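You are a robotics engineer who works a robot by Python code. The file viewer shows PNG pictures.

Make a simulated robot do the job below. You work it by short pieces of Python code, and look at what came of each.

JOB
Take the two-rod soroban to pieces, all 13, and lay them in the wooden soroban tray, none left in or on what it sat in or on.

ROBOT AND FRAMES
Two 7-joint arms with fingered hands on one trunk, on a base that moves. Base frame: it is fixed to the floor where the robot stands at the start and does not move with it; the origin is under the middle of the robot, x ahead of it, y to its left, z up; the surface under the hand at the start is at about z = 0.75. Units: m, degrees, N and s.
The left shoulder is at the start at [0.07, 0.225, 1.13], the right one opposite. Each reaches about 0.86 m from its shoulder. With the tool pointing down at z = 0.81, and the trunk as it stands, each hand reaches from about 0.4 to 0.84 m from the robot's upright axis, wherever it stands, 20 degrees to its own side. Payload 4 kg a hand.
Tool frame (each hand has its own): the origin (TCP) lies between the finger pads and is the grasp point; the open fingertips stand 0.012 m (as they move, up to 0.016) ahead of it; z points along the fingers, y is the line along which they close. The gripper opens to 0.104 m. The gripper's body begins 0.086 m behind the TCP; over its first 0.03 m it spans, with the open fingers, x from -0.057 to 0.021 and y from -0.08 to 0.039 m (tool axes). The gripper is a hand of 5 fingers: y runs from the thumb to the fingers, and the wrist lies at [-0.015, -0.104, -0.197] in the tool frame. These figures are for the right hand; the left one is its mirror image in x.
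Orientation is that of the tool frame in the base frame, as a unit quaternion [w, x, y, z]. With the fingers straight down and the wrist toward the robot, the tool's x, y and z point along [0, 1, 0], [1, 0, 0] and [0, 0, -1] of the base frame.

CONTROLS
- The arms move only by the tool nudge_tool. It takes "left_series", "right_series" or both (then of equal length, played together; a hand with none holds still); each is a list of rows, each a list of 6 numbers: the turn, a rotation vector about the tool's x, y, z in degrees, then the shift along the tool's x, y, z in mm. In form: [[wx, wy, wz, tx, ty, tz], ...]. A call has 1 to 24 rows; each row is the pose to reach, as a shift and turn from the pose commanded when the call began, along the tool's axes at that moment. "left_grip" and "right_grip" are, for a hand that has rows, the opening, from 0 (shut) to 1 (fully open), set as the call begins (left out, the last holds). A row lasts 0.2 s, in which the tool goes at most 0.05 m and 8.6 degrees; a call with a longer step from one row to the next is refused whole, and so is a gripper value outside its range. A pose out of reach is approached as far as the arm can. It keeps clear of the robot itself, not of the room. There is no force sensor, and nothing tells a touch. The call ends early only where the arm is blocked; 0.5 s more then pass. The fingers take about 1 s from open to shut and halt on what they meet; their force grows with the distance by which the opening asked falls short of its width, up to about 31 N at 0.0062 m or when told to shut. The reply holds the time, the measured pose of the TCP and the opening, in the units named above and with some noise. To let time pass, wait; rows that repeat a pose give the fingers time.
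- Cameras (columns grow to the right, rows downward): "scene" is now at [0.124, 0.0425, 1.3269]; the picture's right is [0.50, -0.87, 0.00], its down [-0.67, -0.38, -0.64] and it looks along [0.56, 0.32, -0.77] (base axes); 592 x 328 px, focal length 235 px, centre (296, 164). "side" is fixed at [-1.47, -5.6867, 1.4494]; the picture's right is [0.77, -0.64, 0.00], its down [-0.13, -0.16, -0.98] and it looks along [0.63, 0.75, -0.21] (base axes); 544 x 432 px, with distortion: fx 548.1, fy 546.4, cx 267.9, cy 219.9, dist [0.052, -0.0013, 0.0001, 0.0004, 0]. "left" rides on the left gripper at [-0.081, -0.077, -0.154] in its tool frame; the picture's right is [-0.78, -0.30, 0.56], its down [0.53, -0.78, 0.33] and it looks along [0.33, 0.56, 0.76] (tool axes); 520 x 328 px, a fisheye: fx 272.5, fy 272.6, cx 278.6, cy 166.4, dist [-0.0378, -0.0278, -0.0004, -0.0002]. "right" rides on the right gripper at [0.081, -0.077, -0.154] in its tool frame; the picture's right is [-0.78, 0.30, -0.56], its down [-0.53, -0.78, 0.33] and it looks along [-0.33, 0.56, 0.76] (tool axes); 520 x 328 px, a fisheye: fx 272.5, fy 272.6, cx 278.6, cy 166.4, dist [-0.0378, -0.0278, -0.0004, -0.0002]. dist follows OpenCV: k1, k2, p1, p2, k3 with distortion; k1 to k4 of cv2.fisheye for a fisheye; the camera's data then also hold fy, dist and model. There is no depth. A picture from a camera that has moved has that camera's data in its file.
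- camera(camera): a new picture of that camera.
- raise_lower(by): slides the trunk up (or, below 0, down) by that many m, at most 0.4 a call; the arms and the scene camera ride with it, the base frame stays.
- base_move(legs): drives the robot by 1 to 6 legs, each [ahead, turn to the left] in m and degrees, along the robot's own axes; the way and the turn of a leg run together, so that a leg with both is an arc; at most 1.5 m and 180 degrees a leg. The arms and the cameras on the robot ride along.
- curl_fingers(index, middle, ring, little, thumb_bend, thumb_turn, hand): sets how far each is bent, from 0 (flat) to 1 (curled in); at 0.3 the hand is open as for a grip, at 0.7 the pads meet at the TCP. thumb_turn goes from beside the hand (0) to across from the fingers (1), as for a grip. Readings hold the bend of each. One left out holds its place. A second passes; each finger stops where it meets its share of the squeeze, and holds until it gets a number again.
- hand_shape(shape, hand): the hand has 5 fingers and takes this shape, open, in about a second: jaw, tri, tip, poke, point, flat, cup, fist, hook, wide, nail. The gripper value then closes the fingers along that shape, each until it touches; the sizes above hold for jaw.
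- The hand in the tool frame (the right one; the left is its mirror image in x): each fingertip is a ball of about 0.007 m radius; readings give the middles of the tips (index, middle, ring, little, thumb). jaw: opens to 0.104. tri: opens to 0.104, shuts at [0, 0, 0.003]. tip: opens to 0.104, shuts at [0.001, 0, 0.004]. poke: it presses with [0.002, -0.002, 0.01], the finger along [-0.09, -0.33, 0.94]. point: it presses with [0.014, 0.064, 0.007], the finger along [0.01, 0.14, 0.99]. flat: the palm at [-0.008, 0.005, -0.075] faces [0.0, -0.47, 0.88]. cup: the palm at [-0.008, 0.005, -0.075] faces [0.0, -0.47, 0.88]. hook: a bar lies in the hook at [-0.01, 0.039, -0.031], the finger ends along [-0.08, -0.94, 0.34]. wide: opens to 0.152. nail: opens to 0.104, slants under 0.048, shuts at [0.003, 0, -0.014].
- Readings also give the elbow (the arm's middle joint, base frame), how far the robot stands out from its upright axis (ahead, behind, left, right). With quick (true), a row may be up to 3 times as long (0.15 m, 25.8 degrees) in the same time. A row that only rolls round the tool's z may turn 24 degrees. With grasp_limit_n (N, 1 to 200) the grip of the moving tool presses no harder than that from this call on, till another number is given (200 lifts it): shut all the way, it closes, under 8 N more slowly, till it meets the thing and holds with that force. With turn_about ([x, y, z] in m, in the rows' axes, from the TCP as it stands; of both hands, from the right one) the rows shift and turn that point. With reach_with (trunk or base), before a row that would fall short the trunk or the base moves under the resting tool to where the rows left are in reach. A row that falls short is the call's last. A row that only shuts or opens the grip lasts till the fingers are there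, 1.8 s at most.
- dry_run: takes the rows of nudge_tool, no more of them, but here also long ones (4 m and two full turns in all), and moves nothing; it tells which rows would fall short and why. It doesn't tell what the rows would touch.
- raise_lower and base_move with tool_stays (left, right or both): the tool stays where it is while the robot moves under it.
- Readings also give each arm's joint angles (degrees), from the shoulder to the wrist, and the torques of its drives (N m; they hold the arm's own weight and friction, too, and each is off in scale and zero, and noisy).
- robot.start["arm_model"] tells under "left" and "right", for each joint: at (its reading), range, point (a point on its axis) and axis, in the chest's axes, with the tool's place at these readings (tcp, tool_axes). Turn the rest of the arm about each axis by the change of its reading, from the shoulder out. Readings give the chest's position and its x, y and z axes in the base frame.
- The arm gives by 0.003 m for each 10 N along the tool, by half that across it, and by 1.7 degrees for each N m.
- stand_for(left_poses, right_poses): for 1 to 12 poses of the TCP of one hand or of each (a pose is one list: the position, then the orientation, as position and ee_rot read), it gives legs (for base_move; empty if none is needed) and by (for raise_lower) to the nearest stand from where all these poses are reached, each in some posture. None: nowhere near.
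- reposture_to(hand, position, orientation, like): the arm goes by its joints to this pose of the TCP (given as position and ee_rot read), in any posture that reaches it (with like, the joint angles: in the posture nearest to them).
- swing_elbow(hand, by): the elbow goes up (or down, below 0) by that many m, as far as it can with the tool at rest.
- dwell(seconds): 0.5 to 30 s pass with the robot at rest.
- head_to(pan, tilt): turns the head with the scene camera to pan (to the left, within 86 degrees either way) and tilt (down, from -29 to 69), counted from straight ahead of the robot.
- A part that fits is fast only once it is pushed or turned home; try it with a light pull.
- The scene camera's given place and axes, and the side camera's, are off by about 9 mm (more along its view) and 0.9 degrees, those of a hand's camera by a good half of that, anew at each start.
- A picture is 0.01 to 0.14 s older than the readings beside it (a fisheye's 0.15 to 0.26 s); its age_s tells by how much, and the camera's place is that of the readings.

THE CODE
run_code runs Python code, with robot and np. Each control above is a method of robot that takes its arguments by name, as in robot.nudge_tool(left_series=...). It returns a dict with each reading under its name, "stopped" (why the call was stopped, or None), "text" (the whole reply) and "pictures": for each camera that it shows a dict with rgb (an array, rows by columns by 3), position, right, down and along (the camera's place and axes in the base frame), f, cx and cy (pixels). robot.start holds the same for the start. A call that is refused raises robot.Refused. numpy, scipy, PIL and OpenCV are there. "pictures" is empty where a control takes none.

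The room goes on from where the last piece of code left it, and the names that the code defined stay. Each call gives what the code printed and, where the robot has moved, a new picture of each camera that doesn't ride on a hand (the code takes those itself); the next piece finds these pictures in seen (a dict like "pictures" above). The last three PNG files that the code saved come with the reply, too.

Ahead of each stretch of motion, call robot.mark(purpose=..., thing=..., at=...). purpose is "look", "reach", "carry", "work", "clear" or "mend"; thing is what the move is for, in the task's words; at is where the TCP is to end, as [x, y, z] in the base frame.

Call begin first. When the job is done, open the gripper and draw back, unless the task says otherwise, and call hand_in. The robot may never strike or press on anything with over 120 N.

Request:
begin()

```text
The code runs in /workdir/runs/start0.
clock: 0.0
left_position: [0.418, 0.4446, 1.1299]
left_ee_rot: [0.0, 0.706, 0.708, 0.0]
left_opening: 0.1034
left_shape: jaw
left_bend: [0.3, 0.3, 0.3, 0.3, 0.3, 0.97]
left_fingertips: [[-0.0055, 0.0572, 0.003], [0.0112, 0.0591, 0.0041], [0.0287, 0.0598, -0.0002], [0.0439, 0.0571, -0.0187], [-0.0002, -0.0588, 0.0022]]
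left_joint angles: [18.8, 88.8, 20.9, 112.0, 90.0, -92.9, 21.6]
left_joint torques: [5.81, 12.2, 5.41, -1.39, -0.25, 0.63, -0.13]
left_elbow: [0.0877, 0.5565, 1.1345]
right_position: [0.6102, -0.0561, 1.141]
right_ee_rot: [0.0, 0.708, 0.707, 0.0]
right_opening: 0.1035
right_shape: jaw
right_bend: [0.3, 0.3, 0.3, 0.3, 0.3, 0.97]
right_fingertips: [[0.0064, 0.0587, 0.0034], [-0.0115, 0.0589, 0.0048], [-0.0284, 0.0595, -0.0001], [-0.0426, 0.0569, -0.0197], [0.0003, -0.0602, 0.0022]]
right_joint angles: [102.4, 20.0, -70.3, 82.8, -114.3, 97.0, -122.7]
right_joint torques: [17.4, 0.49, 6.92, 2.0, -0.79, -0.39, -0.04]
right_elbow: [0.377, -0.319, 1.2054]
trunk travel left (down, up): [-0.625, 0.315]
robot x, y, heading: [0.0003, 0.0026, -0.3]
stands out: [0.686, 0.27, 0.618, 0.396]
chest position: [-0.0001, 0.0003, 1.1304]
chest axes: [[1.0, 0.0, -0.0002], [0.0, 1.0, -0.0002], [0.0002, 0.0002, 1.0]]
head pan, tilt: [29.8, 50.2]
at 0 s; pictures: scene, side
```

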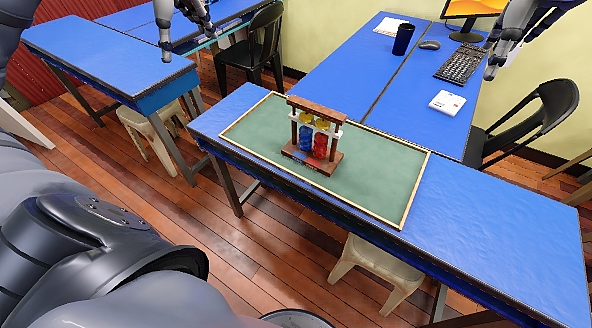

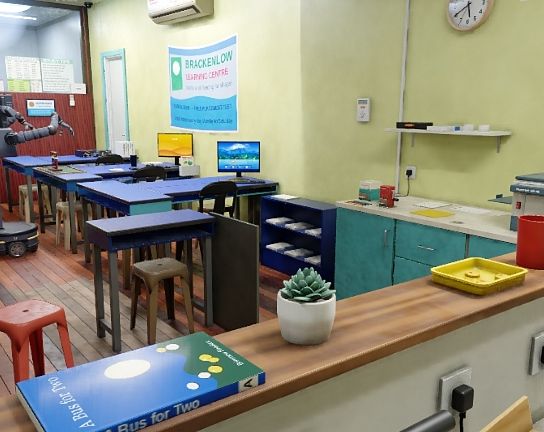

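```python
import cv2, os
from PIL import Image
print(robot.start.keys())
P={}
for c in ['scene','left','right','side']:
    r=robot.camera(camera=c)
    p=r['pictures'][c]; P[c]=p
    print(c,{k:v for k,v in p.items() if k!='rgb'})
def save(rgb,name,box=None,s=3):
    im=Image.fromarray(rgb.astype(np.uint8))
    if box: im=im.crop(box)
    im=im.resize((int(im.width*s),int(im.height*s)),Image.LANCZOS); im.save(name)
save(P['scene']['rgb'],'scene_crop.png',(200,70,450,240),5)
save(P['left']['rgb'],'left.png',None,2)
save(P['right']['rgb'],'right.png',None,2)
print(robot.start['arm_model'])
```

```text
dict_keys(['stopped', 'text', 'clock', 'left_position', 'left_ee_rot', 'left_opening', 'left_shape', 'left_bend', 'left_fingertips', 'left_joint angles', 'left_joint torques', 'left_elbow', 'right_position', 'right_ee_rot', 'right_opening', 'right_shape', 'right_bend', 'right_fingertips', 'right_joint angles', 'right_joint torques', 'right_elbow', 'trunk travel left (down, up)', 'robot x, y, heading', 'stands out', 'chest position', 'chest axes', 'head pan, tilt', 'pictures', 'arm_model'])
scene {'position': array([0.124 , 0.0425, 1.3269]), 'right': array([ 4.977e-01, -8.674e-01,  1.000e-04]), 'down': array([-0.6665, -0.3825, -0.64  ]), 'along': array([ 0.5551,  0.3185, -0.7684]), 'f': 234.6, 'cx': 296.0, 'cy': 164.0, 'age_s': 0.037}
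left {'position': array([0.3422, 0.3628, 1.2846]), 'right': array([-0.2961, -0.7752, -0.558 ]), 'down': array([-0.7758,  0.5359, -0.333 ]), 'along': array([ 0.5572,  0.3343, -0.7602]), 'f': 272.5, 'cx': 278.6, 'cy': 166.4, 'fy': 272.6, 'dist': array([-0.0378, -0.0278, -0.0004, -0.0002]), 'model': 'fisheye', 'age_s': 0.208}
right {'position': array([0.5333, 0.0261, 1.2957]), 'right': array([ 0.2959, -0.7756,  0.5575]), 'down': array([-0.7766, -0.5352, -0.3323]), 'along': array([ 0.5561, -0.3346, -0.7607]), 'f': 272.5, 'cx': 278.6, 'cy': 166.4, 'fy': 272.6, 'dist': array([-0.0378, -0.0278, -0.0004, -0.0002]), 'model': 'fisheye', 'age_s': 0.227}
side {'position': array([-1.47  , -5.6867,  1.4494]), 'right': array([ 0.7668, -0.6419,  0.    ]), 'down': array([-0.1322, -0.1579, -0.9786]), 'along': array([ 0.6282,  0.7503, -0.2059]), 'f': 548.1, 'cx': 267.9, 'cy': 219.9, 'fy': 546.4, 'dist': array([ 0.052 , -0.0013,  0.0001,  0.0004,  0.    ]), 'model': 'radial', 'age_s': 0.081}
{'left': {'at': [18.81, 88.81, 20.9, 111.98, 89.96, -92.93, 21.58], 'range': [[-66.0, 170.0], [-23.0, 147.0], [-147.0, 147.0], [2.0, 144.0], [-164.0, 164.0], [-115.0, 115.0], [-172.0, 172.0]], 'point': [[0.0698, 0.1548, 0.0001], [0.0698, 0.2248, 0.0001], [0.0705, 0.3238, -0.0018], [0.0874, 0.5549, 0.0065], [0.1638, 0.537, 0.0704], [0.3136, 0.4596, 0.1968], [0.3467, 0.4596, 0.1529]], 'axis': [[0.0, -1.0, -0.0002], [0.9465, -0.0001, 0.3226], [-0.0067, -0.9998, 0.0195], [0.639, -0.0193, -0.7689], [-0.7107, 0.3674, -0.5999], [-0.2937, -0.9299, -0.2216], [-0.602, -0.0001, 0.7985]], 'slides': [False, False, False, False, False, False, False], 'tcp': [0.4181, 0.4446, -0.0004], 'tool_axes': [[0.0, 1.0, 0.0001], [1.0, 0.0, 0.0002], [0.0002, 0.0001, -1.0]]}, 'right': {'at': [102.44, 20.04, -70.28, 82.83, -114.34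, 97.05, -122.74], 'range': [[-66.0, 170.0], [-23.0, 147.0], [-147.0, 147.0], [2.0, 144.0], [-164.0, 164.0], [-115.0, 115.0], [-172.0, 172.0]], 'point': [[0.0698, -0.1552, 0.0001], [0.0698, -0.2252, 0.0], [0.1606, -0.2591, 0.0201], [0.3774, -0.3206, 0.0748], [0.4302, -0.2468, 0.1196], [0.505, -0.0708, 0.2084], [0.5381, -0.0708, 0.1645]], 'axis': [[0.0, -1.0, -0.0002], [0.2155, 0.0002, -0.9765], [0.9174, -0.3426, 0.2024], [-0.3158, -0.3171, 0.8943], [0.3548, 0.8347, 0.4213], [-0.6717, 0.541, -0.5062], [0.6019, 0.0002, -0.7985]], 'slides': [False, False, False, False, False, False, False], 'tcp': [0.6095, -0.0558, 0.0112], 'tool_axes': [[0.0, 1.0, 0.0002], [1.0, 0.0, 0.0001], [0.0001, 0.0002, -1.0]]}}
at 0 s; pictures: scene_crop.png, left.png, right.png
```

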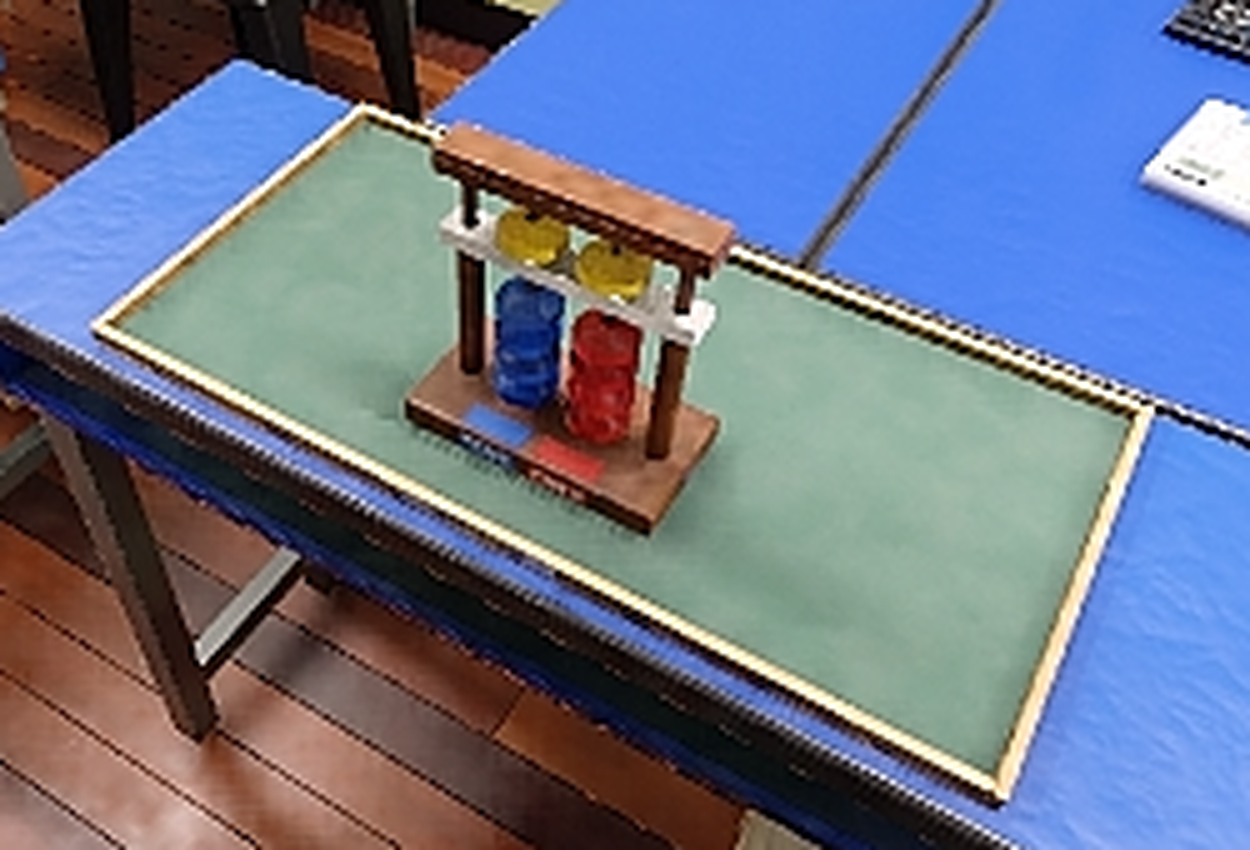

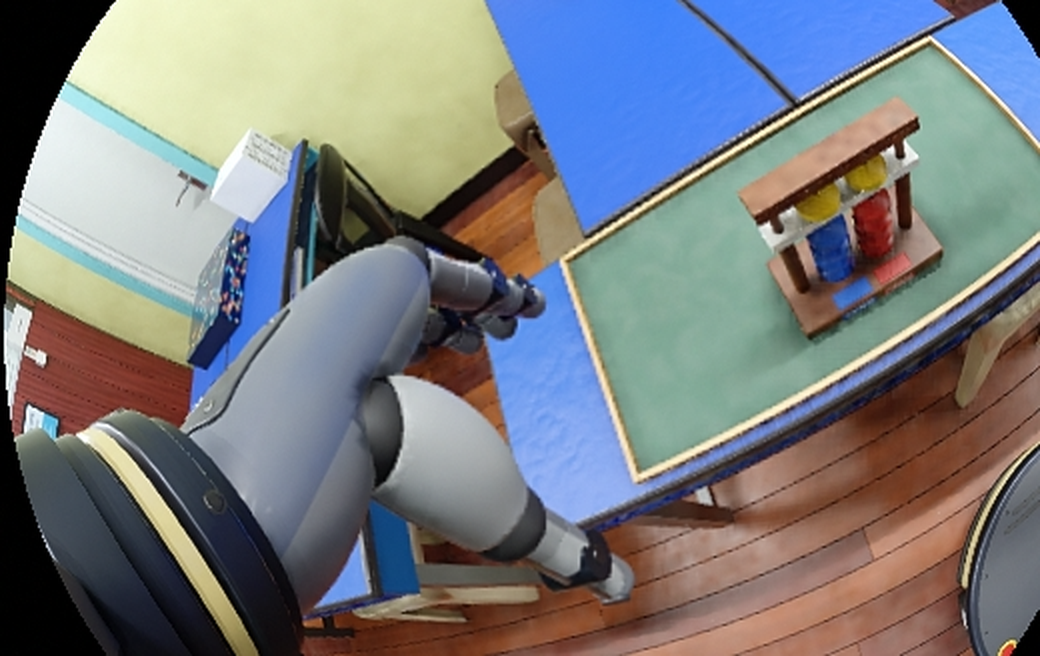

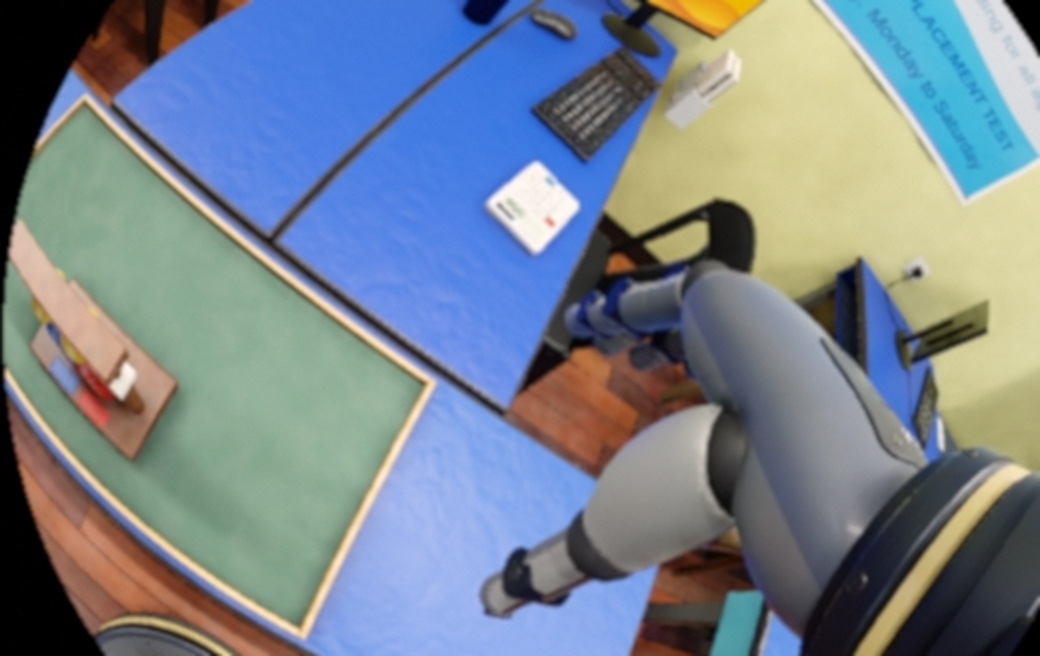

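```python
def avg(c,n=6):
    ps=[robot.camera(camera=c)['pictures'][c] for _ in range(n)]
    p=dict(ps[-1]); p['rgb']=np.mean([q['rgb'].astype(float) for q in ps],0)
    for k in ['position','right','down','along']:
        p[k]=np.mean([q[k] for q in ps],0)
    return p
S0=avg('scene');L0=avg('left');R0=avg('right')
def crop(p,name,box,s=8,grid=10,gam=1.0):
    rgb=p['rgb'] if isinstance(p,dict) else p
    a=np.clip(255*(rgb/255.)**gam,0,255).astype(np.uint8)[box[1]:box[3],box[0]:box[2]]
    im=cv2.resize(a,None,fx=s,fy=s,interpolation=cv2.INTER_CUBIC)
    if grid:
        for x in range((box[0]//grid+1)*grid,box[2],grid):
            X=int((x-box[0]+.5)*s); cv2.line(im,(X,0),(X,8),(255,255,255),1); cv2.putText(im,str(x),(X-12,20),0,0.4,(255,255,255),1)
        for y in range((box[1]//grid+1)*grid,box[3],grid):
            Y=int((y-box[1]+.5)*s); cv2.line(im,(0,Y),(8,Y),(255,255,255),1); cv2.putText(im,str(y),(10,Y+4),0,0.4,(255,255,255),1)
    if name: Image.fromarray(im).save(name)
    return im
crop(S0,'a.png',(270,85,360,185),10,gam=0.8)
crop(L0,'b.png',(365,40,480,180),8,gam=0.8)
crop(R0,'c.png',(0,100,100,240),7,gam=0.8);
```

```text
at 0 s; pictures: a.png, b.png, c.png
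```

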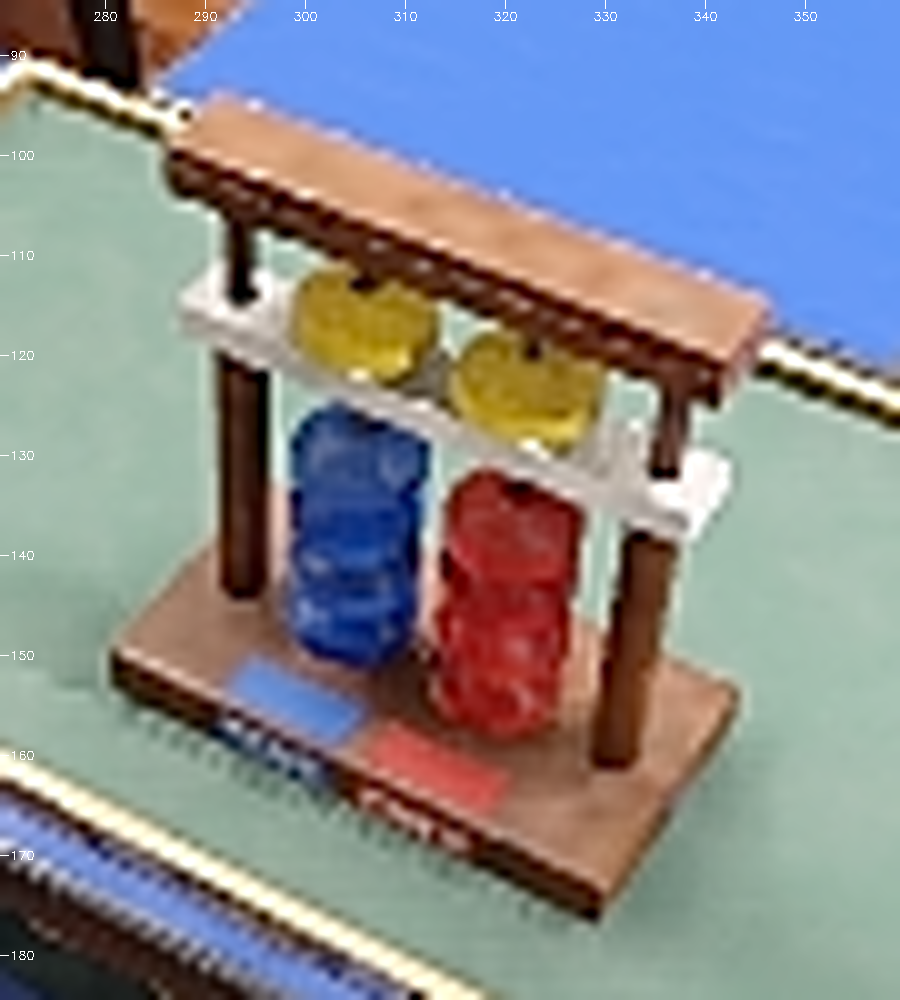

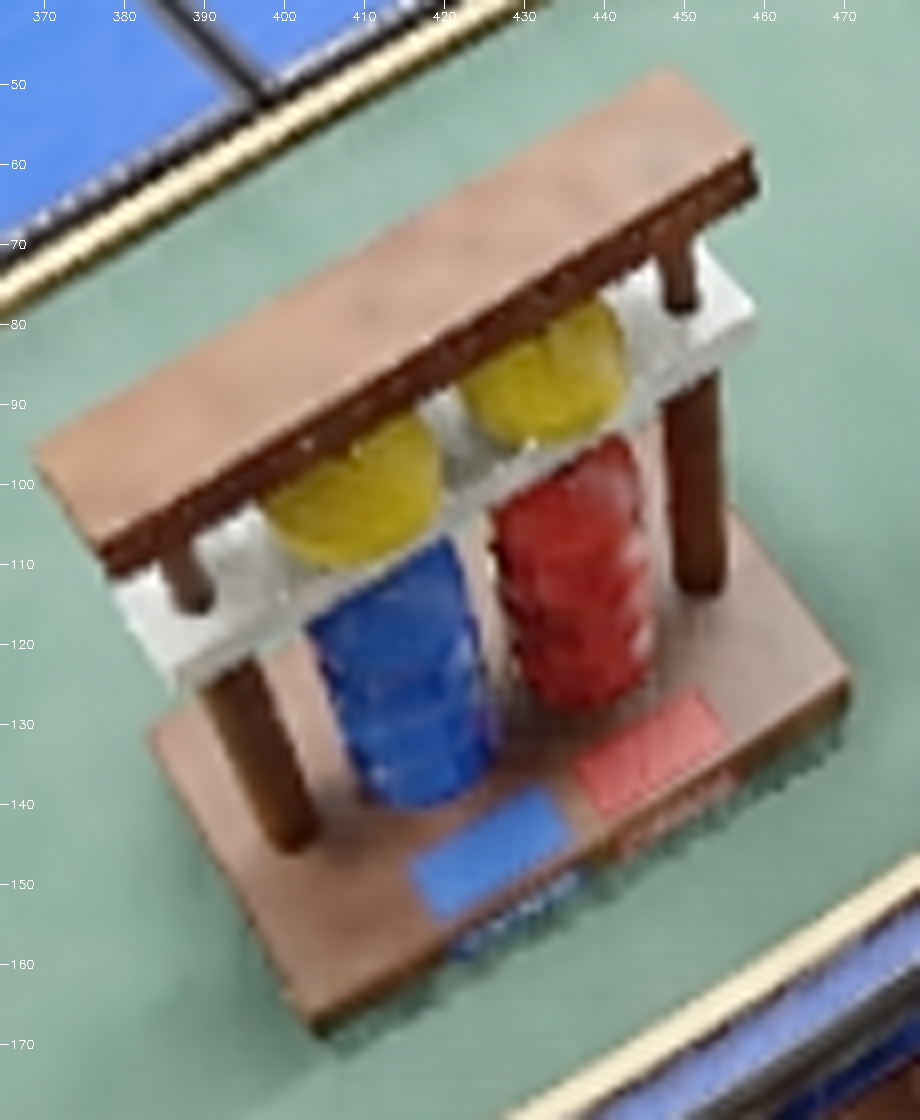

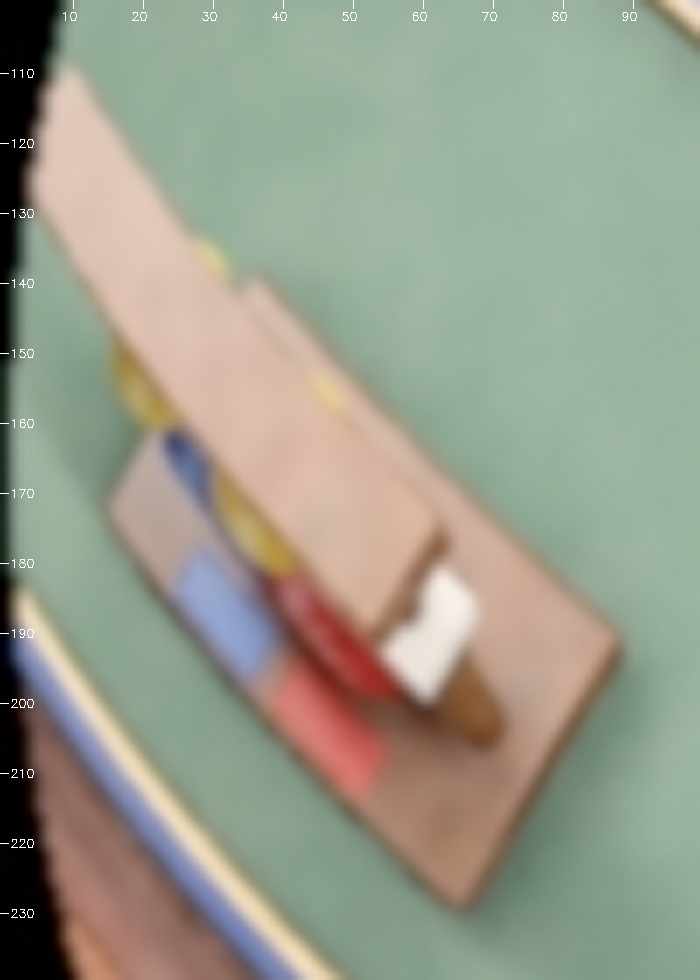

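```python
from scipy.spatial.transform import Rotation as Rot
from scipy.optimize import least_squares
np.set_printoptions(precision=4,suppress=True,linewidth=150)
def camR(p):
    M=np.array([p['right'],p['down'],p['along']]).T
    u,s,vt=np.linalg.svd(M); return u@vt
def proj(p,X):
    X=np.atleast_2d(X); c=(X-p['position'])@camR(p)
    if p.get('model')=='fisheye':
        r=np.hypot(c[:,0],c[:,1]); th=np.arctan2(r,c[:,2]); k=p['dist']
        td=th*(1+k[0]*th**2+k[1]*th**4+k[2]*th**6+k[3]*th**8)
        return np.c_[p['cx']+p['f']*td*c[:,0]/r,p['cy']+p['fy']*td*c[:,1]/r]
    return np.c_[p['cx']+p['f']*c[:,0]/c[:,2],p['cy']+p['f']*c[:,1]/c[:,2]]
def ray(p,uv):
    x=(uv[0]-p['cx'])/p['f'];y=(uv[1]-p['cy'])/p.get('fy',p['f'])
    if p.get('model')=='fisheye':
        td=np.hypot(x,y);th=td;k=p['dist']
        for _ in range(50): th=td/(1+k[0]*th**2+k[1]*th**4+k[2]*th**6+k[3]*th**8)
        d=np.array([np.sin(th)*x/td,np.sin(th)*y/td,np.cos(th)])
    else: d=np.array([x,y,1.]); d/=np.linalg.norm(d)
    return camR(p)@d
def onz(p,uv,z):
    d=ray(p,uv); return p['position']+d*(z-p['position'][2])/d[2]
def tri(obs):
    A=np.zeros((3,3));b=np.zeros(3)
    for p,uv in obs:
        d=ray(p,uv);M=np.eye(3)-np.outer(d,d);A+=M;b+=M@p['position']
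    X=np.linalg.solve(A,b)
    return X,[np.round(proj(p,X)[0]-uv,1) for p,uv in obs]
pts={'barFL':[(S0,(291.5,93.8)),(L0,(368.5,96)),(R0,(9.5,108.5))],
'barNL':[(S0,(285.8,99.5)),(L0,(377,107.3))],
'barFR':[(S0,(346.5,114.3)),(L0,(448,47.7)),(R0,(62.5,174))],
'barNR':[(S0,(341.8,121)),(L0,(458.3,57.7)),(R0,(53,189.5))],
'baseNL':[(S0,(280.5,149.3)),(L0,(403.5,166.5)),(R0,(14.5,172))],
'baseNR':[(S0,(329.5,173.3)),(L0,(470.7,123.7)),(R0,(65.5,229.5))],
'baseFR':[(S0,(343.5,153.5)),(R0,(88.5,191.5))],
'baseFL':[(L0,(383,131.5)),(R0,(36.5,138.5))],
'beamNR':[(S0,(338.5,136.5)),(L0,(459,78)),(R0,(61,200))],
'beamNL':[(S0,(287.5,114.5)),(L0,(386.5,124))],
'beamFR':[(S0,(342.7,130.5)),(R0,(68.5,186))],
}
for k,o in pts.items(): print(k,*tri(o))
crop(S0,'a.png',(205,75,445,240),5,grid=10)
crop(L0,'b.png',(270,5,520,250),4,grid=20)
crop(R0,'c.png',(0,30,240,328),4,grid=20);
```

```text
barFL [0.5987 0.3255 0.9505] [array([1.1, 3.2]), array([ 2. , -0.7]), array([-1.3, -6.4])]
barNL [0.5691 0.3295 0.9583] [array([-0.2,  0.2]), array([-0.1, -0.4])]
barFR [0.5895 0.1599 0.9514] [array([1.6, 3.6]), array([ 1.8, -1.6]), array([-4.3, -8.2])]
barNR [0.5638 0.1608 0.9494] [array([1.9, 3.3]), array([ 1.7, -1.3]), array([-4.3, -7.7])]
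baseNL [0.5405 0.3337 0.7797] [array([1.2, 2.5]), array([ 1.7, -0.8]), array([-2.1, -5. ])]
baseNR [0.531  0.1583 0.7787] [array([1.5, 2.8]), array([ 1.9, -1.5]), array([-3.9, -6. ])]
baseFR [0.6142 0.1466 0.7958] [array([3. , 1.7]), array([-4.1, -3.4])]
baseFL [0.6366 0.3288 0.761 ] [array([2.7, 1.4]), array([ 0.2, -3.2])]
beamNR [0.5648 0.161  0.8954] [array([2. , 3.4]), array([ 2.2, -1.4]), array([-4.8, -8.2])]
beamNL [0.5689 0.3275 0.9081] [array([-0.7,  0.6]), array([-0.2, -1.6])]
beamFR [0.5836 0.1549 0.9084] [array([3.6, 2.3]), array([-5.1, -4.8])]
at 0 s; pictures: a.png, b.png, c.png
```

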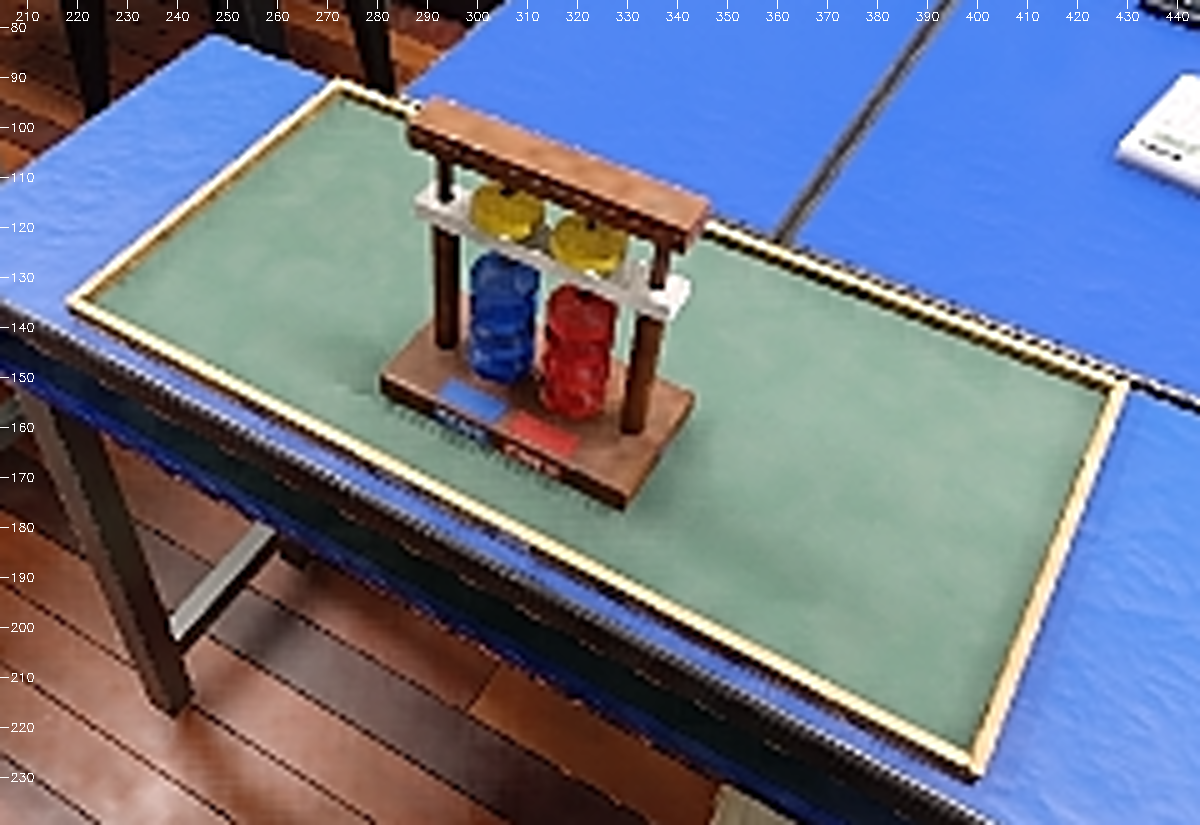

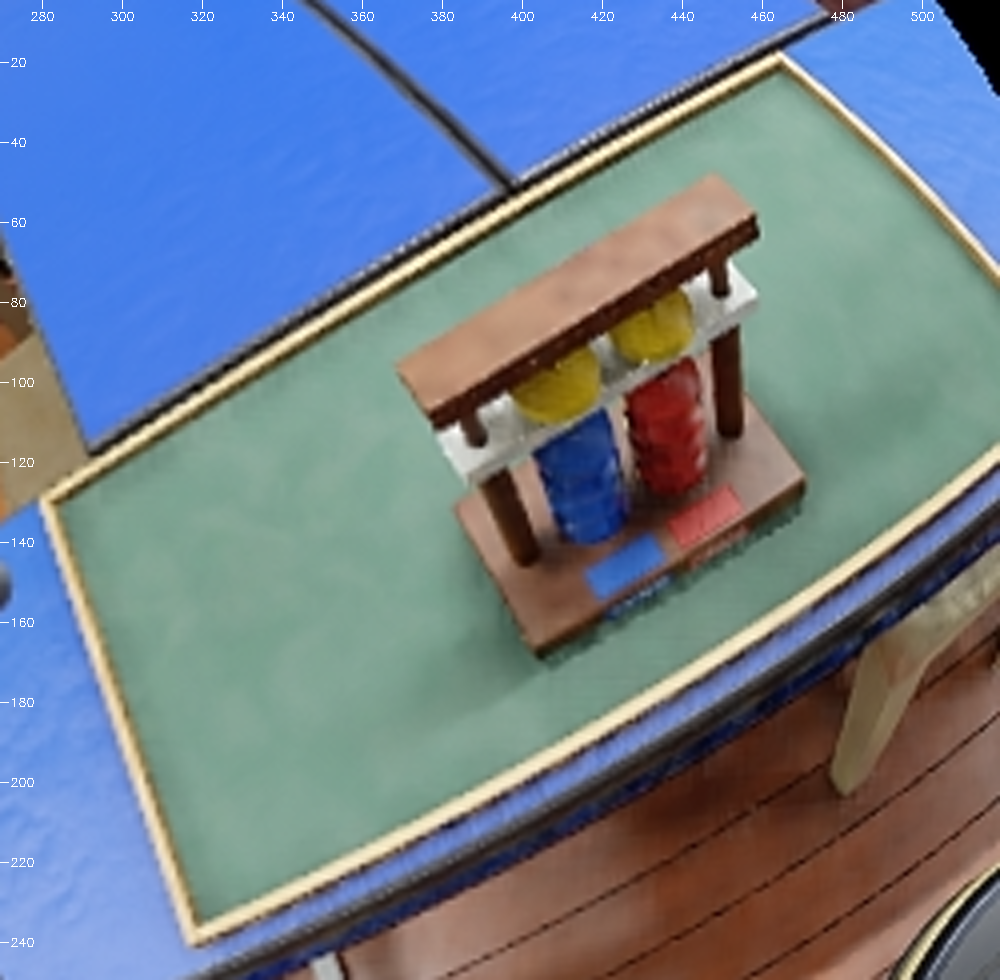

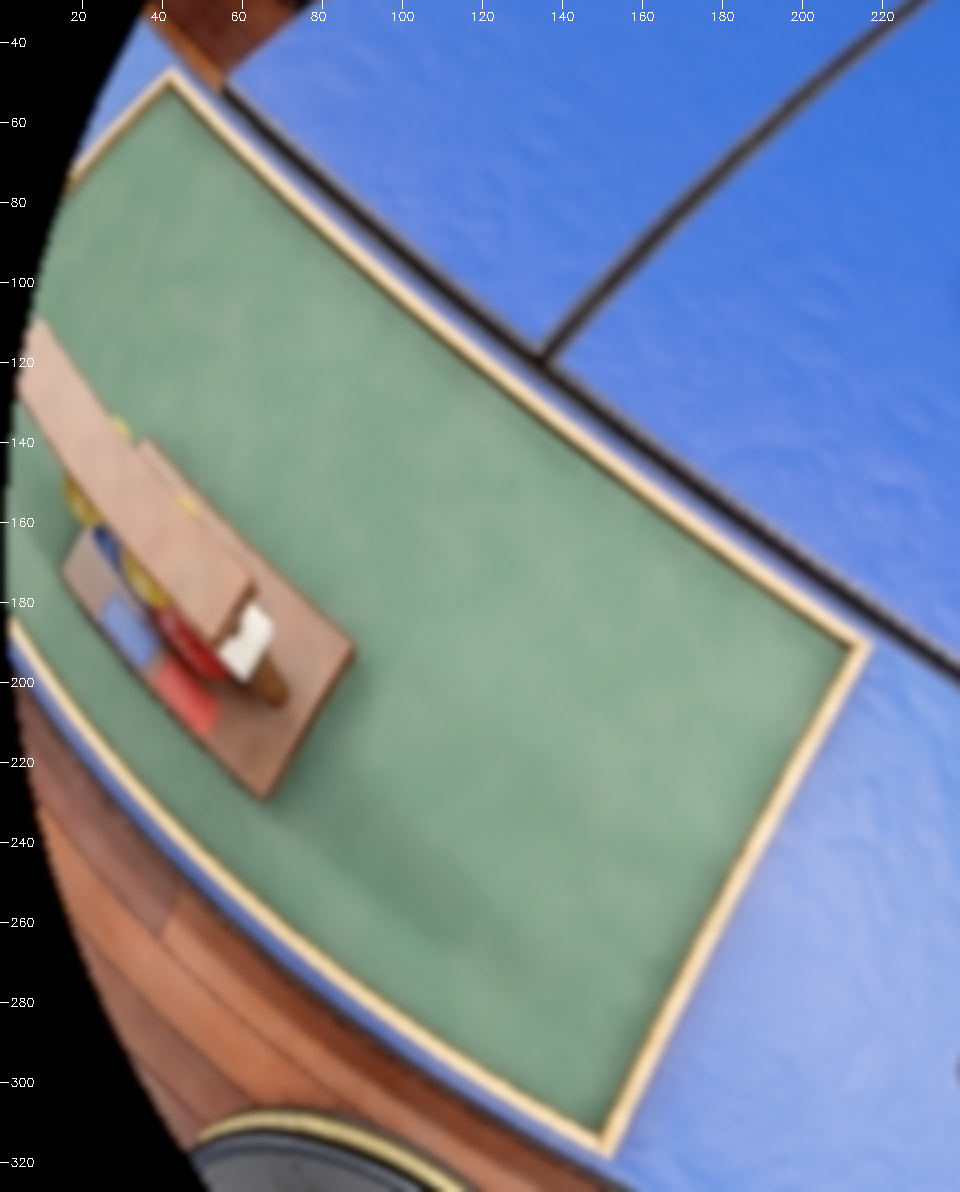

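```python
def qR(q): return Rot.from_quat([q[1],q[2],q[3],q[0]]).as_matrix()
def Rq(R):
    q=Rot.from_matrix(R).as_quat(); return [float(q[3]),float(q[0]),float(q[1]),float(q[2])]
def state(n=6):
    rs=[robot.camera(camera='scene') for _ in range(n)]
    st=dict(rs[-1])
    for h in ['left','right']:
        for k in ['position','fingertips','joint angles','joint torques','opening','bend','elbow']:
            st[h+'_'+k]=np.mean([r[h+'_'+k] for r in rs],0)
        st[h+'_R']=Rot.from_matrix([qR(r[h+'_ee_rot']) for r in rs]).mean().as_matrix()
        st[h+'_tips']=st[h+'_position']+st[h+'_fingertips']@st[h+'_R'].T
    return st
st0=state(10)
print(st0['left_fingertips'],st0['right_fingertips'],st0['left_position'],st0['right_position'])
def circ(im,p,box,s,X,r,col=(255,0,0)):
    X=np.array(X);d=X-p['position'];d/=np.linalg.norm(d);a=np.cross(d,[0.3,0.2,1]);a/=np.linalg.norm(a);b=np.cross(d,a)
    t=np.linspace(0,2*np.pi,40);poly(im,p,box,s,X+r*(np.outer(np.cos(t),a)+np.outer(np.sin(t),b)),col)
def poly(im,p,box,s,X,col=(255,0,0)):
    uv=(proj(p,np.array(X))-np.array(box[:2])+.5)*s-.5
    cv2.polylines(im,[np.round(uv*16).astype(np.int32)],False,col,1,cv2.LINE_AA,4)
def tipcrop(p,X,s=8,w=25):
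    c=proj(p,X)[0].astype(int);box=(c[0]-w,c[1]-w,c[0]+w,c[1]+w)
    im=crop(p,None,box,s);circ(im,p,box,s,X,0.007);return im
ims=[tipcrop(L0,st0['left_tips'][0]),tipcrop(L0,st0['left_tips'][4]),tipcrop(S0,st0['left_tips'][4])]
ims2=[tipcrop(R0,st0['right_tips'][0]),tipcrop(R0,st0['right_tips'][4]),tipcrop(S0,st0['right_tips'][4])]
Image.fromarray(np.vstack([np.hstack(ims),np.hstack(ims2)])).save('a.png')
for h,p in [('left',L0),('right',R0)]:
    print(proj(p,st0[h+'_tips']),proj(S0,st0[h+'_tips']))
i1=crop(S0,None,(135,0,235,75),6);i2=crop(S0,None,(470,0,570,90),5)
for t in st0['left_tips']: circ(i1,S0,(135,0),6,t,.007)
for t in st0['right_tips']: circ(i2,S0,(470,0),5,t,.007)
Image.fromarray(np.hstack([i1,i2])).save('b.png')
```

```text
Traceback (most recent call last):
  File "code4", line 14, in <module>
    st0=state(10)
  File "code4", line 10, in state
    st[h+'_'+k]=np.mean([r[h+'_'+k] for r in rs],0)
                         ~^^^^^^^^^
KeyError: 'left_position'
at 0 s; pictures: none, as the robot has not moved
```

```python
r=robot.camera(camera='scene');print(r.keys(),r['text'])
print([m for m in dir(robot) if not m.startswith('_')])
def mkst(r):
    st=dict(r)
    for h in ['left','right']:
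        for k in ['position','fingertips','joint angles','joint torques','bend','elbow']:
            st[h+'_'+k]=np.array(r[h+'_'+k],float)
        st[h+'_R']=qR(r[h+'_ee_rot'])
        st[h+'_tips']=st[h+'_position']+st[h+'_fingertips']@st[h+'_R'].T
    return st
st0=mkst(robot.start)
def circ(im,p,box,s,X,r,col=(255,0,0)):
    X=np.array(X);d=X-p['position'];d/=np.linalg.norm(d);a=np.cross(d,[0.3,0.2,1]);a/=np.linalg.norm(a);b=np.cross(d,a)
    t=np.linspace(0,2*np.pi,40);poly(im,p,box,s,X+r*(np.outer(np.cos(t),a)+np.outer(np.sin(t),b)),col)
def poly(im,p,box,s,X,col=(255,0,0)):
    uv=(proj(p,np.array(X))-np.array(box[:2])+.5)*s-.5
    cv2.polylines(im,[np.round(uv*16).astype(np.int32)],False,col,1,cv2.LINE_AA,4)
def tipcrop(p,X,s=8,w=25):
    c=proj(p,X)[0].astype(int);box=(c[0]-w,c[1]-w,c[0]+w,c[1]+w)
    im=crop(p,None,box,s);circ(im,p,box,s,X,0.007);return im
ims=[tipcrop(L0,st0['left_tips'][0]),tipcrop(L0,st0['left_tips'][4]),tipcrop(S0,st0['left_tips'][4])]
ims2=[tipcrop(R0,st0['right_tips'][0]),tipcrop(R0,st0['right_tips'][4]),tipcrop(S0,st0['right_tips'][4])]
Image.fromarray(np.vstack([np.hstack(ims),np.hstack(ims2)])).save('a.png')
for h,p in [('left',L0),('right',R0)]:
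    print(proj(p,st0[h+'_tips']),proj(S0,st0[h+'_tips']))
i1=crop(S0,None,(135,0,235,75),6);i2=crop(S0,None,(470,0,570,90),5)
for t in st0['left_tips']: circ(i1,S0,(135,0),6,t,.007)
for t in st0['right_tips']: circ(i2,S0,(470,0),5,t,.007)
Image.fromarray(np.hstack([i1,i2])).save('b.png')
print(robot.start['pictures']['scene']['position'],S0['position'],L0['position'],P['left']['position'])
```

```text
dict_keys(['stopped', 'text', 'taken', 'pictures']) taken
['Refused', 'start']
[[265.3799 154.3685]
 [250.4381 164.2191]
 [232.0588 172.9889]
 [204.9783 178.148 ]
 [309.2629 297.2879]] [[212.3594  36.6607]
 [207.0063  35.1936]
 [200.3004  31.112 ]
 [190.9013  20.2235]
 [164.0973  59.7318]]
[[291.9393 151.4315]
 [307.1358 163.7183]
 [325.3766 171.9142]
 [352.6152 175.8818]
 [248.4427 297.6015]] [[492.8648  48.1363]
 [503.8644  51.1903]
 [517.0464  50.4373]
 [535.8746  40.9409]
 [495.3557  79.5027]]
[0.124  0.0425 1.3269] [0.124  0.0425 1.3269] [0.3422 0.3628 1.2846] [0.3422 0.3628 1.2846]
at 0 s; pictures: a.png, b.png
```

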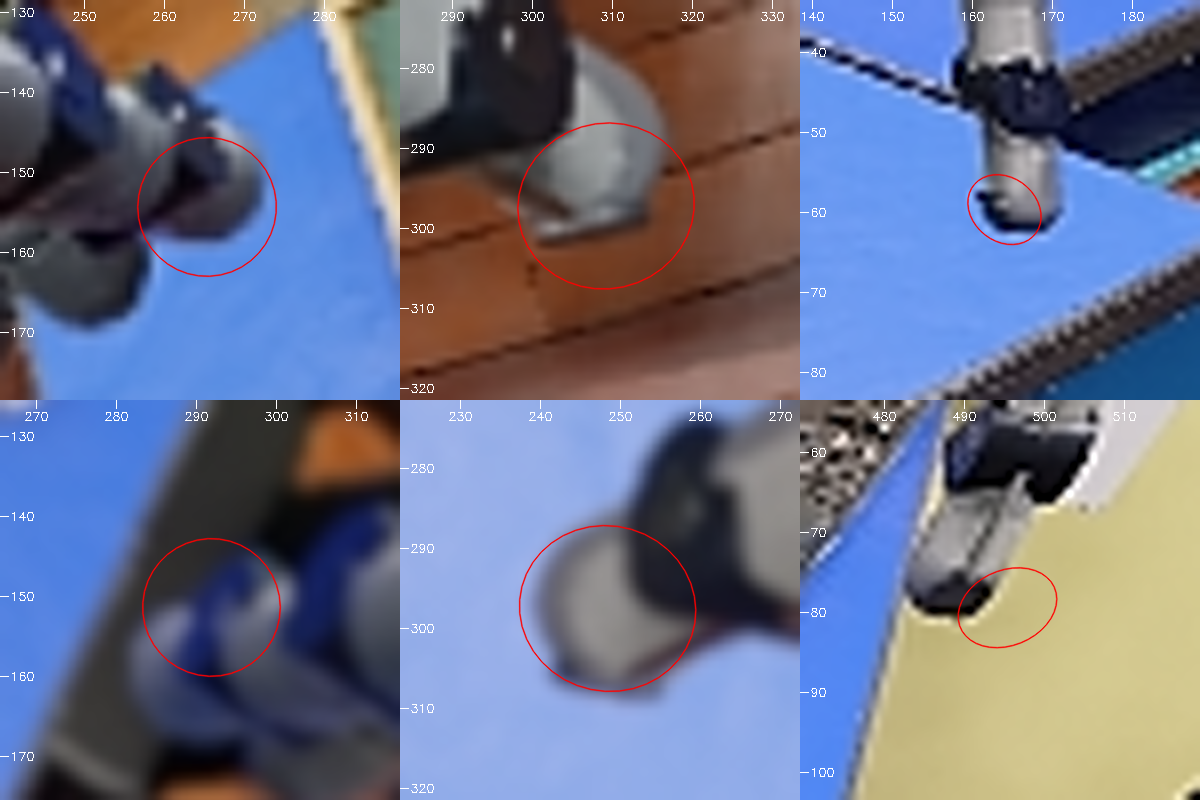

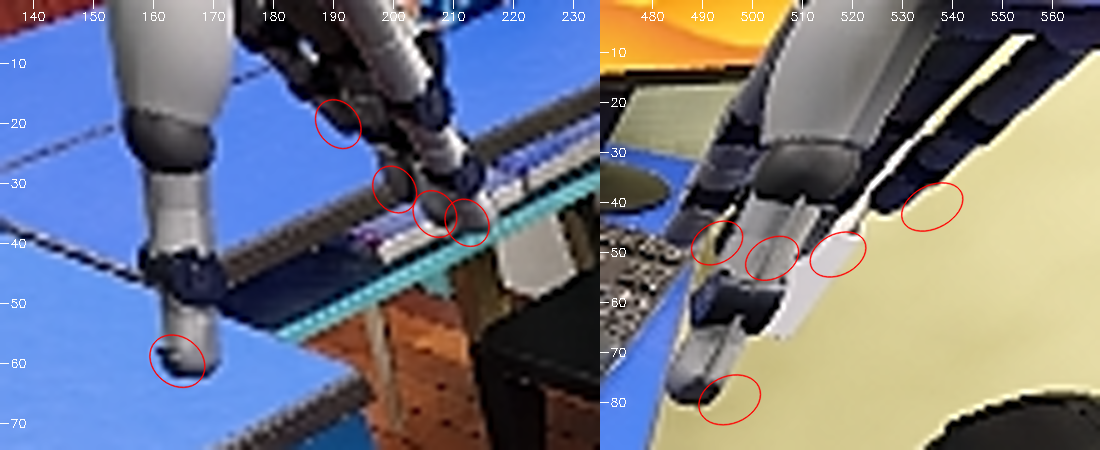

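```python
names=['x0','y0','psi','zb','ab','wb','xb','zt','at','wt','zm','am','wm','tx','ty','tpsi','ta','tw','tz','sx','sy','sz']
g0=dict(x0=.58,y0=.245,psi=-.05,zb=.775,ab=.088,wb=.045,xb=0,zt=.95,at=.085,wt=.014,zm=.9,am=.085,wm=.013,tx=.63,ty=.24,tpsi=-.05,ta=.3,tw=.15,tz=.765,sx=.8,sy=.24,sz=.75)
def Rz(a): return np.array([[np.cos(a),-np.sin(a),0],[np.sin(a),np.cos(a),0],[0,0,1]])
def FP(g,v): return np.array([g['x0'],g['y0'],0])+np.array(v)@Rz(g['psi']).T
def mp(g,n):
    if n=='seam': return np.array([g['sx'],g['sy'],g['sz']])
    sx={'F':1,'N':-1}[n[-2]];sy={'L':1,'R':-1}[n[-1]];k=n[:-2]
    if k=='bar': return FP(g,[sx*g['wt'],sy*g['at'],g['zt']])
    if k=='beam': return FP(g,[sx*g['wm'],sy*g['am'],g['zm']])
    if k=='base': return FP(g,[g['xb']+sx*g['wb'],sy*g['ab'],g['zb']])
    if k=='tray': return np.array([g['tx'],g['ty'],g['tz']])+Rz(g['tpsi'])@[sx*g['tw'],sy*g['ta'],0]
S0['cam']='scene';L0['cam']='left';R0['cam']='right'
OBS=[]
for k,o in pts.items():
    for p,uv in o: OBS.append((p,k,uv,0.7 if p is not R0 else 1.0))
for p,k,uv in [(S0,'trayFL',(271.8,89.8)),(S0,'trayNL',(217.5,134.3)),(S0,'trayFR',(430.7,150.5)),(S0,'trayNR',(400.8,228.5)),
 (L0,'trayFL',(279.5,129)),(L0,'trayNL',(317.5,240.5)),(L0,'trayFR',(464.5,17)),(R0,'trayFL',(42.5,45.5)),(R0,'trayFR',(218,190.5)),(R0,'trayNR',(151.5,319)),
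 (S0,'seam',(361,123)),(L0,'seam',(398,51)),(R0,'seam',(134.5,119.5))]: OBS.append((p,k,uv,1.0))
for p,X,uv,s in [(L0,st0['left_tips'][0],(264,150),2),(L0,st0['left_tips'][4],(307.5,291.5),2),(L0,st0['left_tips'][1],(250,161),2),
  (R0,st0['right_tips'][0],(290.5,157.5),2),(R0,st0['right_tips'][4],(248.5,298),2),
  (S0,st0['left_tips'][4],(166,58),1.2),(S0,st0['left_tips'][0],(212.5,35),1.2),(S0,st0['right_tips'][4],(488.5,75.5),1.5),(S0,st0['right_tips'][3],(528,38),2)]: OBS.append((p,X,uv,s))
CE={c:np.zeros(6) for c in ['scene','left','right']}
def fix(p,ce=None):
    e=(ce or CE)[p['cam']];R=camR(p);q=dict(p)
    q['position']=p['position']+R@e[:3];R2=R@Rot.from_rotvec(e[3:]).as_matrix()
    q['right'],q['down'],q['along']=R2.T;return q
def unpack(v):
    g=dict(zip(names,v));n=len(names)
    return g,{c:v[n+6*i:n+6*i+6] for i,c in enumerate(['scene','left','right'])}
def resid(v):
    g,ce=unpack(v);r=[]
    for p,k,uv,s in OBS:
        X=mp(g,k) if isinstance(k,str) else k
        r+=list((proj(fix(p,ce),X)[0]-uv)/s)
    for c,(sp,sr) in {'scene':(.006,.6),'left':(.003,.35),'right':(.003,.35)}.items():
        r+=list(ce[c][:3]/sp)+list(np.degrees(ce[c][3:])/sr)
    r.append((g['sz']-.75)/.01)
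    return np.array(r)
sol=least_squares(resid,np.r_[[g0[n] for n in names],np.zeros(18)],loss='soft_l1',x_scale=.01)
G,CE=unpack(sol.x);sd=np.sqrt(np.diag(np.linalg.inv(sol.jac.T@sol.jac)))
for n,s in zip(names,sd): print(n,round(G[n],4),round(s,4))
for c in CE: print(c,CE[c][:3],np.degrees(CE[c][3:]))
for (p,k,uv,s),r in zip(OBS,sol.fun[:2*len(OBS)].reshape(-1,2)): print(p['cam'],k if isinstance(k,str) else 'tip',np.round(r*s,1),end='; ')
```

```text
x0 0.5791 0.0021
y0 0.2421 0.0013
psi -0.0606 0.0056
zb 0.7753 0.0048
ab 0.0893 0.0009
wb 0.0465 0.0008
xb -0.0002 0.0015
zt 0.9496 0.003
at 0.0836 0.0007
wt 0.0135 0.0005
zm 0.8947 0.0035
am 0.0827 0.001
wm 0.0126 0.0011
tx 0.6384 0.0035
ty 0.2382 0.0018
tpsi -0.06 0.0043
ta 0.3186 0.0029
tw 0.1588 0.0018
tz 0.7676 0.006
sx 0.8179 0.0054
sy 0.1581 0.0024
sz 0.7512 0.0065
scene [-0.0006  0.0045 -0.0113] [-0.6713  0.2239  0.432 ]
left [-0.0001  0.0021 -0.0067] [-0.021   0.3014 -0.1002]
right [ 0.0007 -0.0058 -0.009 ] [-0.0511 -0.0355  0.2682]
scene barFL [0.  0.3]; left barFL [ 0.3 -0.3]; right barFL [0.6 0.2]; scene barNL [ 0.2 -0.5]; left barNL [-0.2  0.3]; scene barFR [0.1 0.8]; left barFR [ 0.3 -0.1]; right barFR [ 0.2 -0.4]; scene barNR [ 0.1 -0. ]; left barNR [ 0.1 -0.1]; right barNR [-0.5 -0.1]; scene baseNL [0.2 0. ]; left baseNL [-0.2  0.1]; right baseNL [0.4 0.7]; scene baseNR [0.4 0. ]; left baseNR [ 0.5 -0.2]; right baseNR [-0.1 -0.3]; scene baseFR [0.  0.1]; right baseFR [-0.2 -0.6]; left baseFL [ 0.2 -0.1]; right baseFL [-0.2  0.2]; scene beamNR [0.1 0.1]; left beamNR [0.4 0. ]; right beamNR [-1.4 -1.7]; scene beamNL [-0.4  0.5]; left beamNL [-0.9 -0. ]; scene beamFR [0.1 0.6]; right beamFR [-0.7 -0.8]; scene trayFL [ 0.7 -0.2]; scene trayNL [ 0.5 -0.3]; scene trayFR [-0.4 -0.1]; scene trayNR [-0.4 -0.2]; left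 trayFL [-0.1  0.3]; left trayNL [-0.2  0.3]; left trayFR [-0.3 -0.1]; right trayFL [0.1 0.5]; right trayFR [0.2 0.2]; right trayNR [0.4 0.4]; scene seam [-0.3 -0.5]; left seam [-0.3  0.1]; right seam [0.3 0.6]; left tip [0.5 2.1]; left tip [-0.5 -1.4]; left tip [-0.   0.7]; right tip [0.2 1. ]; right tip [1.3 0.8]; scene tip [-0.7 -0.5]; scene tip [-0.4 -0.7]; scene tip [-0.4 -0.6]; scene tip [ 0. -1.];
at 0 s; pictures: none, as the robot has not moved
```

```python
def hcirc(im,p,box,s,c,r,col=(255,0,0)):
    t=np.linspace(0,2*np.pi,50);poly(im,p,box,s,np.array(c)+r*np.c_[np.cos(t),np.sin(t),0*t],col)
def hbox(im,p,box,s,w,a,z0,z1,col=(0,255,255)):
    c=[(w,a),(w,-a),(-w,-a),(-w,a),(w,a)]
    for z in (z0,z1): poly(im,p,box,s,[FP(G,[x,y,z]) for x,y in c],col)
Sf,Lf,Rf=fix(S0),fix(L0),fix(R0)
def onplane(p,uv,xl=0):
    d=Rz(G['psi']).T@ray(p,uv);o=Rz(G['psi']).T@(p['position']-[G['x0'],G['y0'],0]);return o+d*(xl-o[0])/d[0]
for n,p,uv,xl in [('bar bottom',Lf,(459.3,63.5),-.0135),('bar bottom',Sf,(341.3,125),-.0135),('base bot',Lf,(470,128),-.0465),('base bot',Sf,(329.3,176.7),-.0465),
  ('postL foot',Lf,(400.5,143),0),('postR foot',Lf,(452,111),0),('postL foot',Sf,(293.7,142.7),0),('postR foot',Sf,(331,159.7),0),
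  ('pegL',Lf,(388.8,114),0),('pegR',Lf,(449.7,77),0),('yelL',Sf,(306,117),0),('yelR',Sf,(322.2,123.5),0),('yelLtop',Sf,(306,112.7),0),('yelRtop',Sf,(322.8,119.3),0),('redtop',Sf,(321.3,133),0)]:
    print(n,onplane(p,uv,xl))
def over(p,box,s,rb=.02,hb=.02,yb=.024,yp=.069):
    im=crop(p,None,box,s,gam=.7)
    for sy in (1,-1):
        for i in range(4): hcirc(im,p,box,s,FP(G,[0,sy*yb,G['zb']+hb*(i+.5)]),rb,(255,255,0))
        hcirc(im,p,box,s,FP(G,[0,sy*yb,G['zm']+hb*.5]),rb,(255,0,0))
        hcirc(im,p,box,s,FP(G,[0,sy*yp,G['zb']]),.007,(255,255,0))
        hcirc(im,p,box,s,FP(G,[0,sy*yp,G['zm']]),.004,(255,0,0))
    hbox(im,p,box,s,G['wt'],G['at'],G['zt']-.014,G['zt']);hbox(im,p,box,s,G['wm'],G['am'],G['zm']-.008,G['zm']);hbox(im,p,box,s,G['wb'],G['ab'],G['zb']-.016,G['zb'])
    return im
Image.fromarray(over(Sf,(270,85,360,185),10)).save('a.png')
Image.fromarray(over(Lf,(365,40,480,180),8)).save('b.png')
```

```text
bar bottom [-0.0135 -0.0844  0.9342]
bar bottom [-0.0135 -0.0842  0.9367]
base bot [-0.0465 -0.0869  0.7574]
base bot [-0.0465 -0.0894  0.758 ]
postL foot [0.     0.07   0.7783]
postR foot [ 0.     -0.0679  0.7774]
postL foot [-0.      0.0695  0.7765]
postR foot [ 0.     -0.0684  0.778 ]
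pegL [0.     0.0687 0.8959]
pegR [ 0.     -0.0684  0.894 ]
yelL [0.     0.0267 0.9035]
yelR [ 0.     -0.0252  0.904 ]
yelLtop [0.     0.0272 0.9184]
yelRtop [-0.     -0.0256  0.9189]
redtop [ 0.     -0.0257  0.8688]
at 0 s; pictures: a.png, b.png
```

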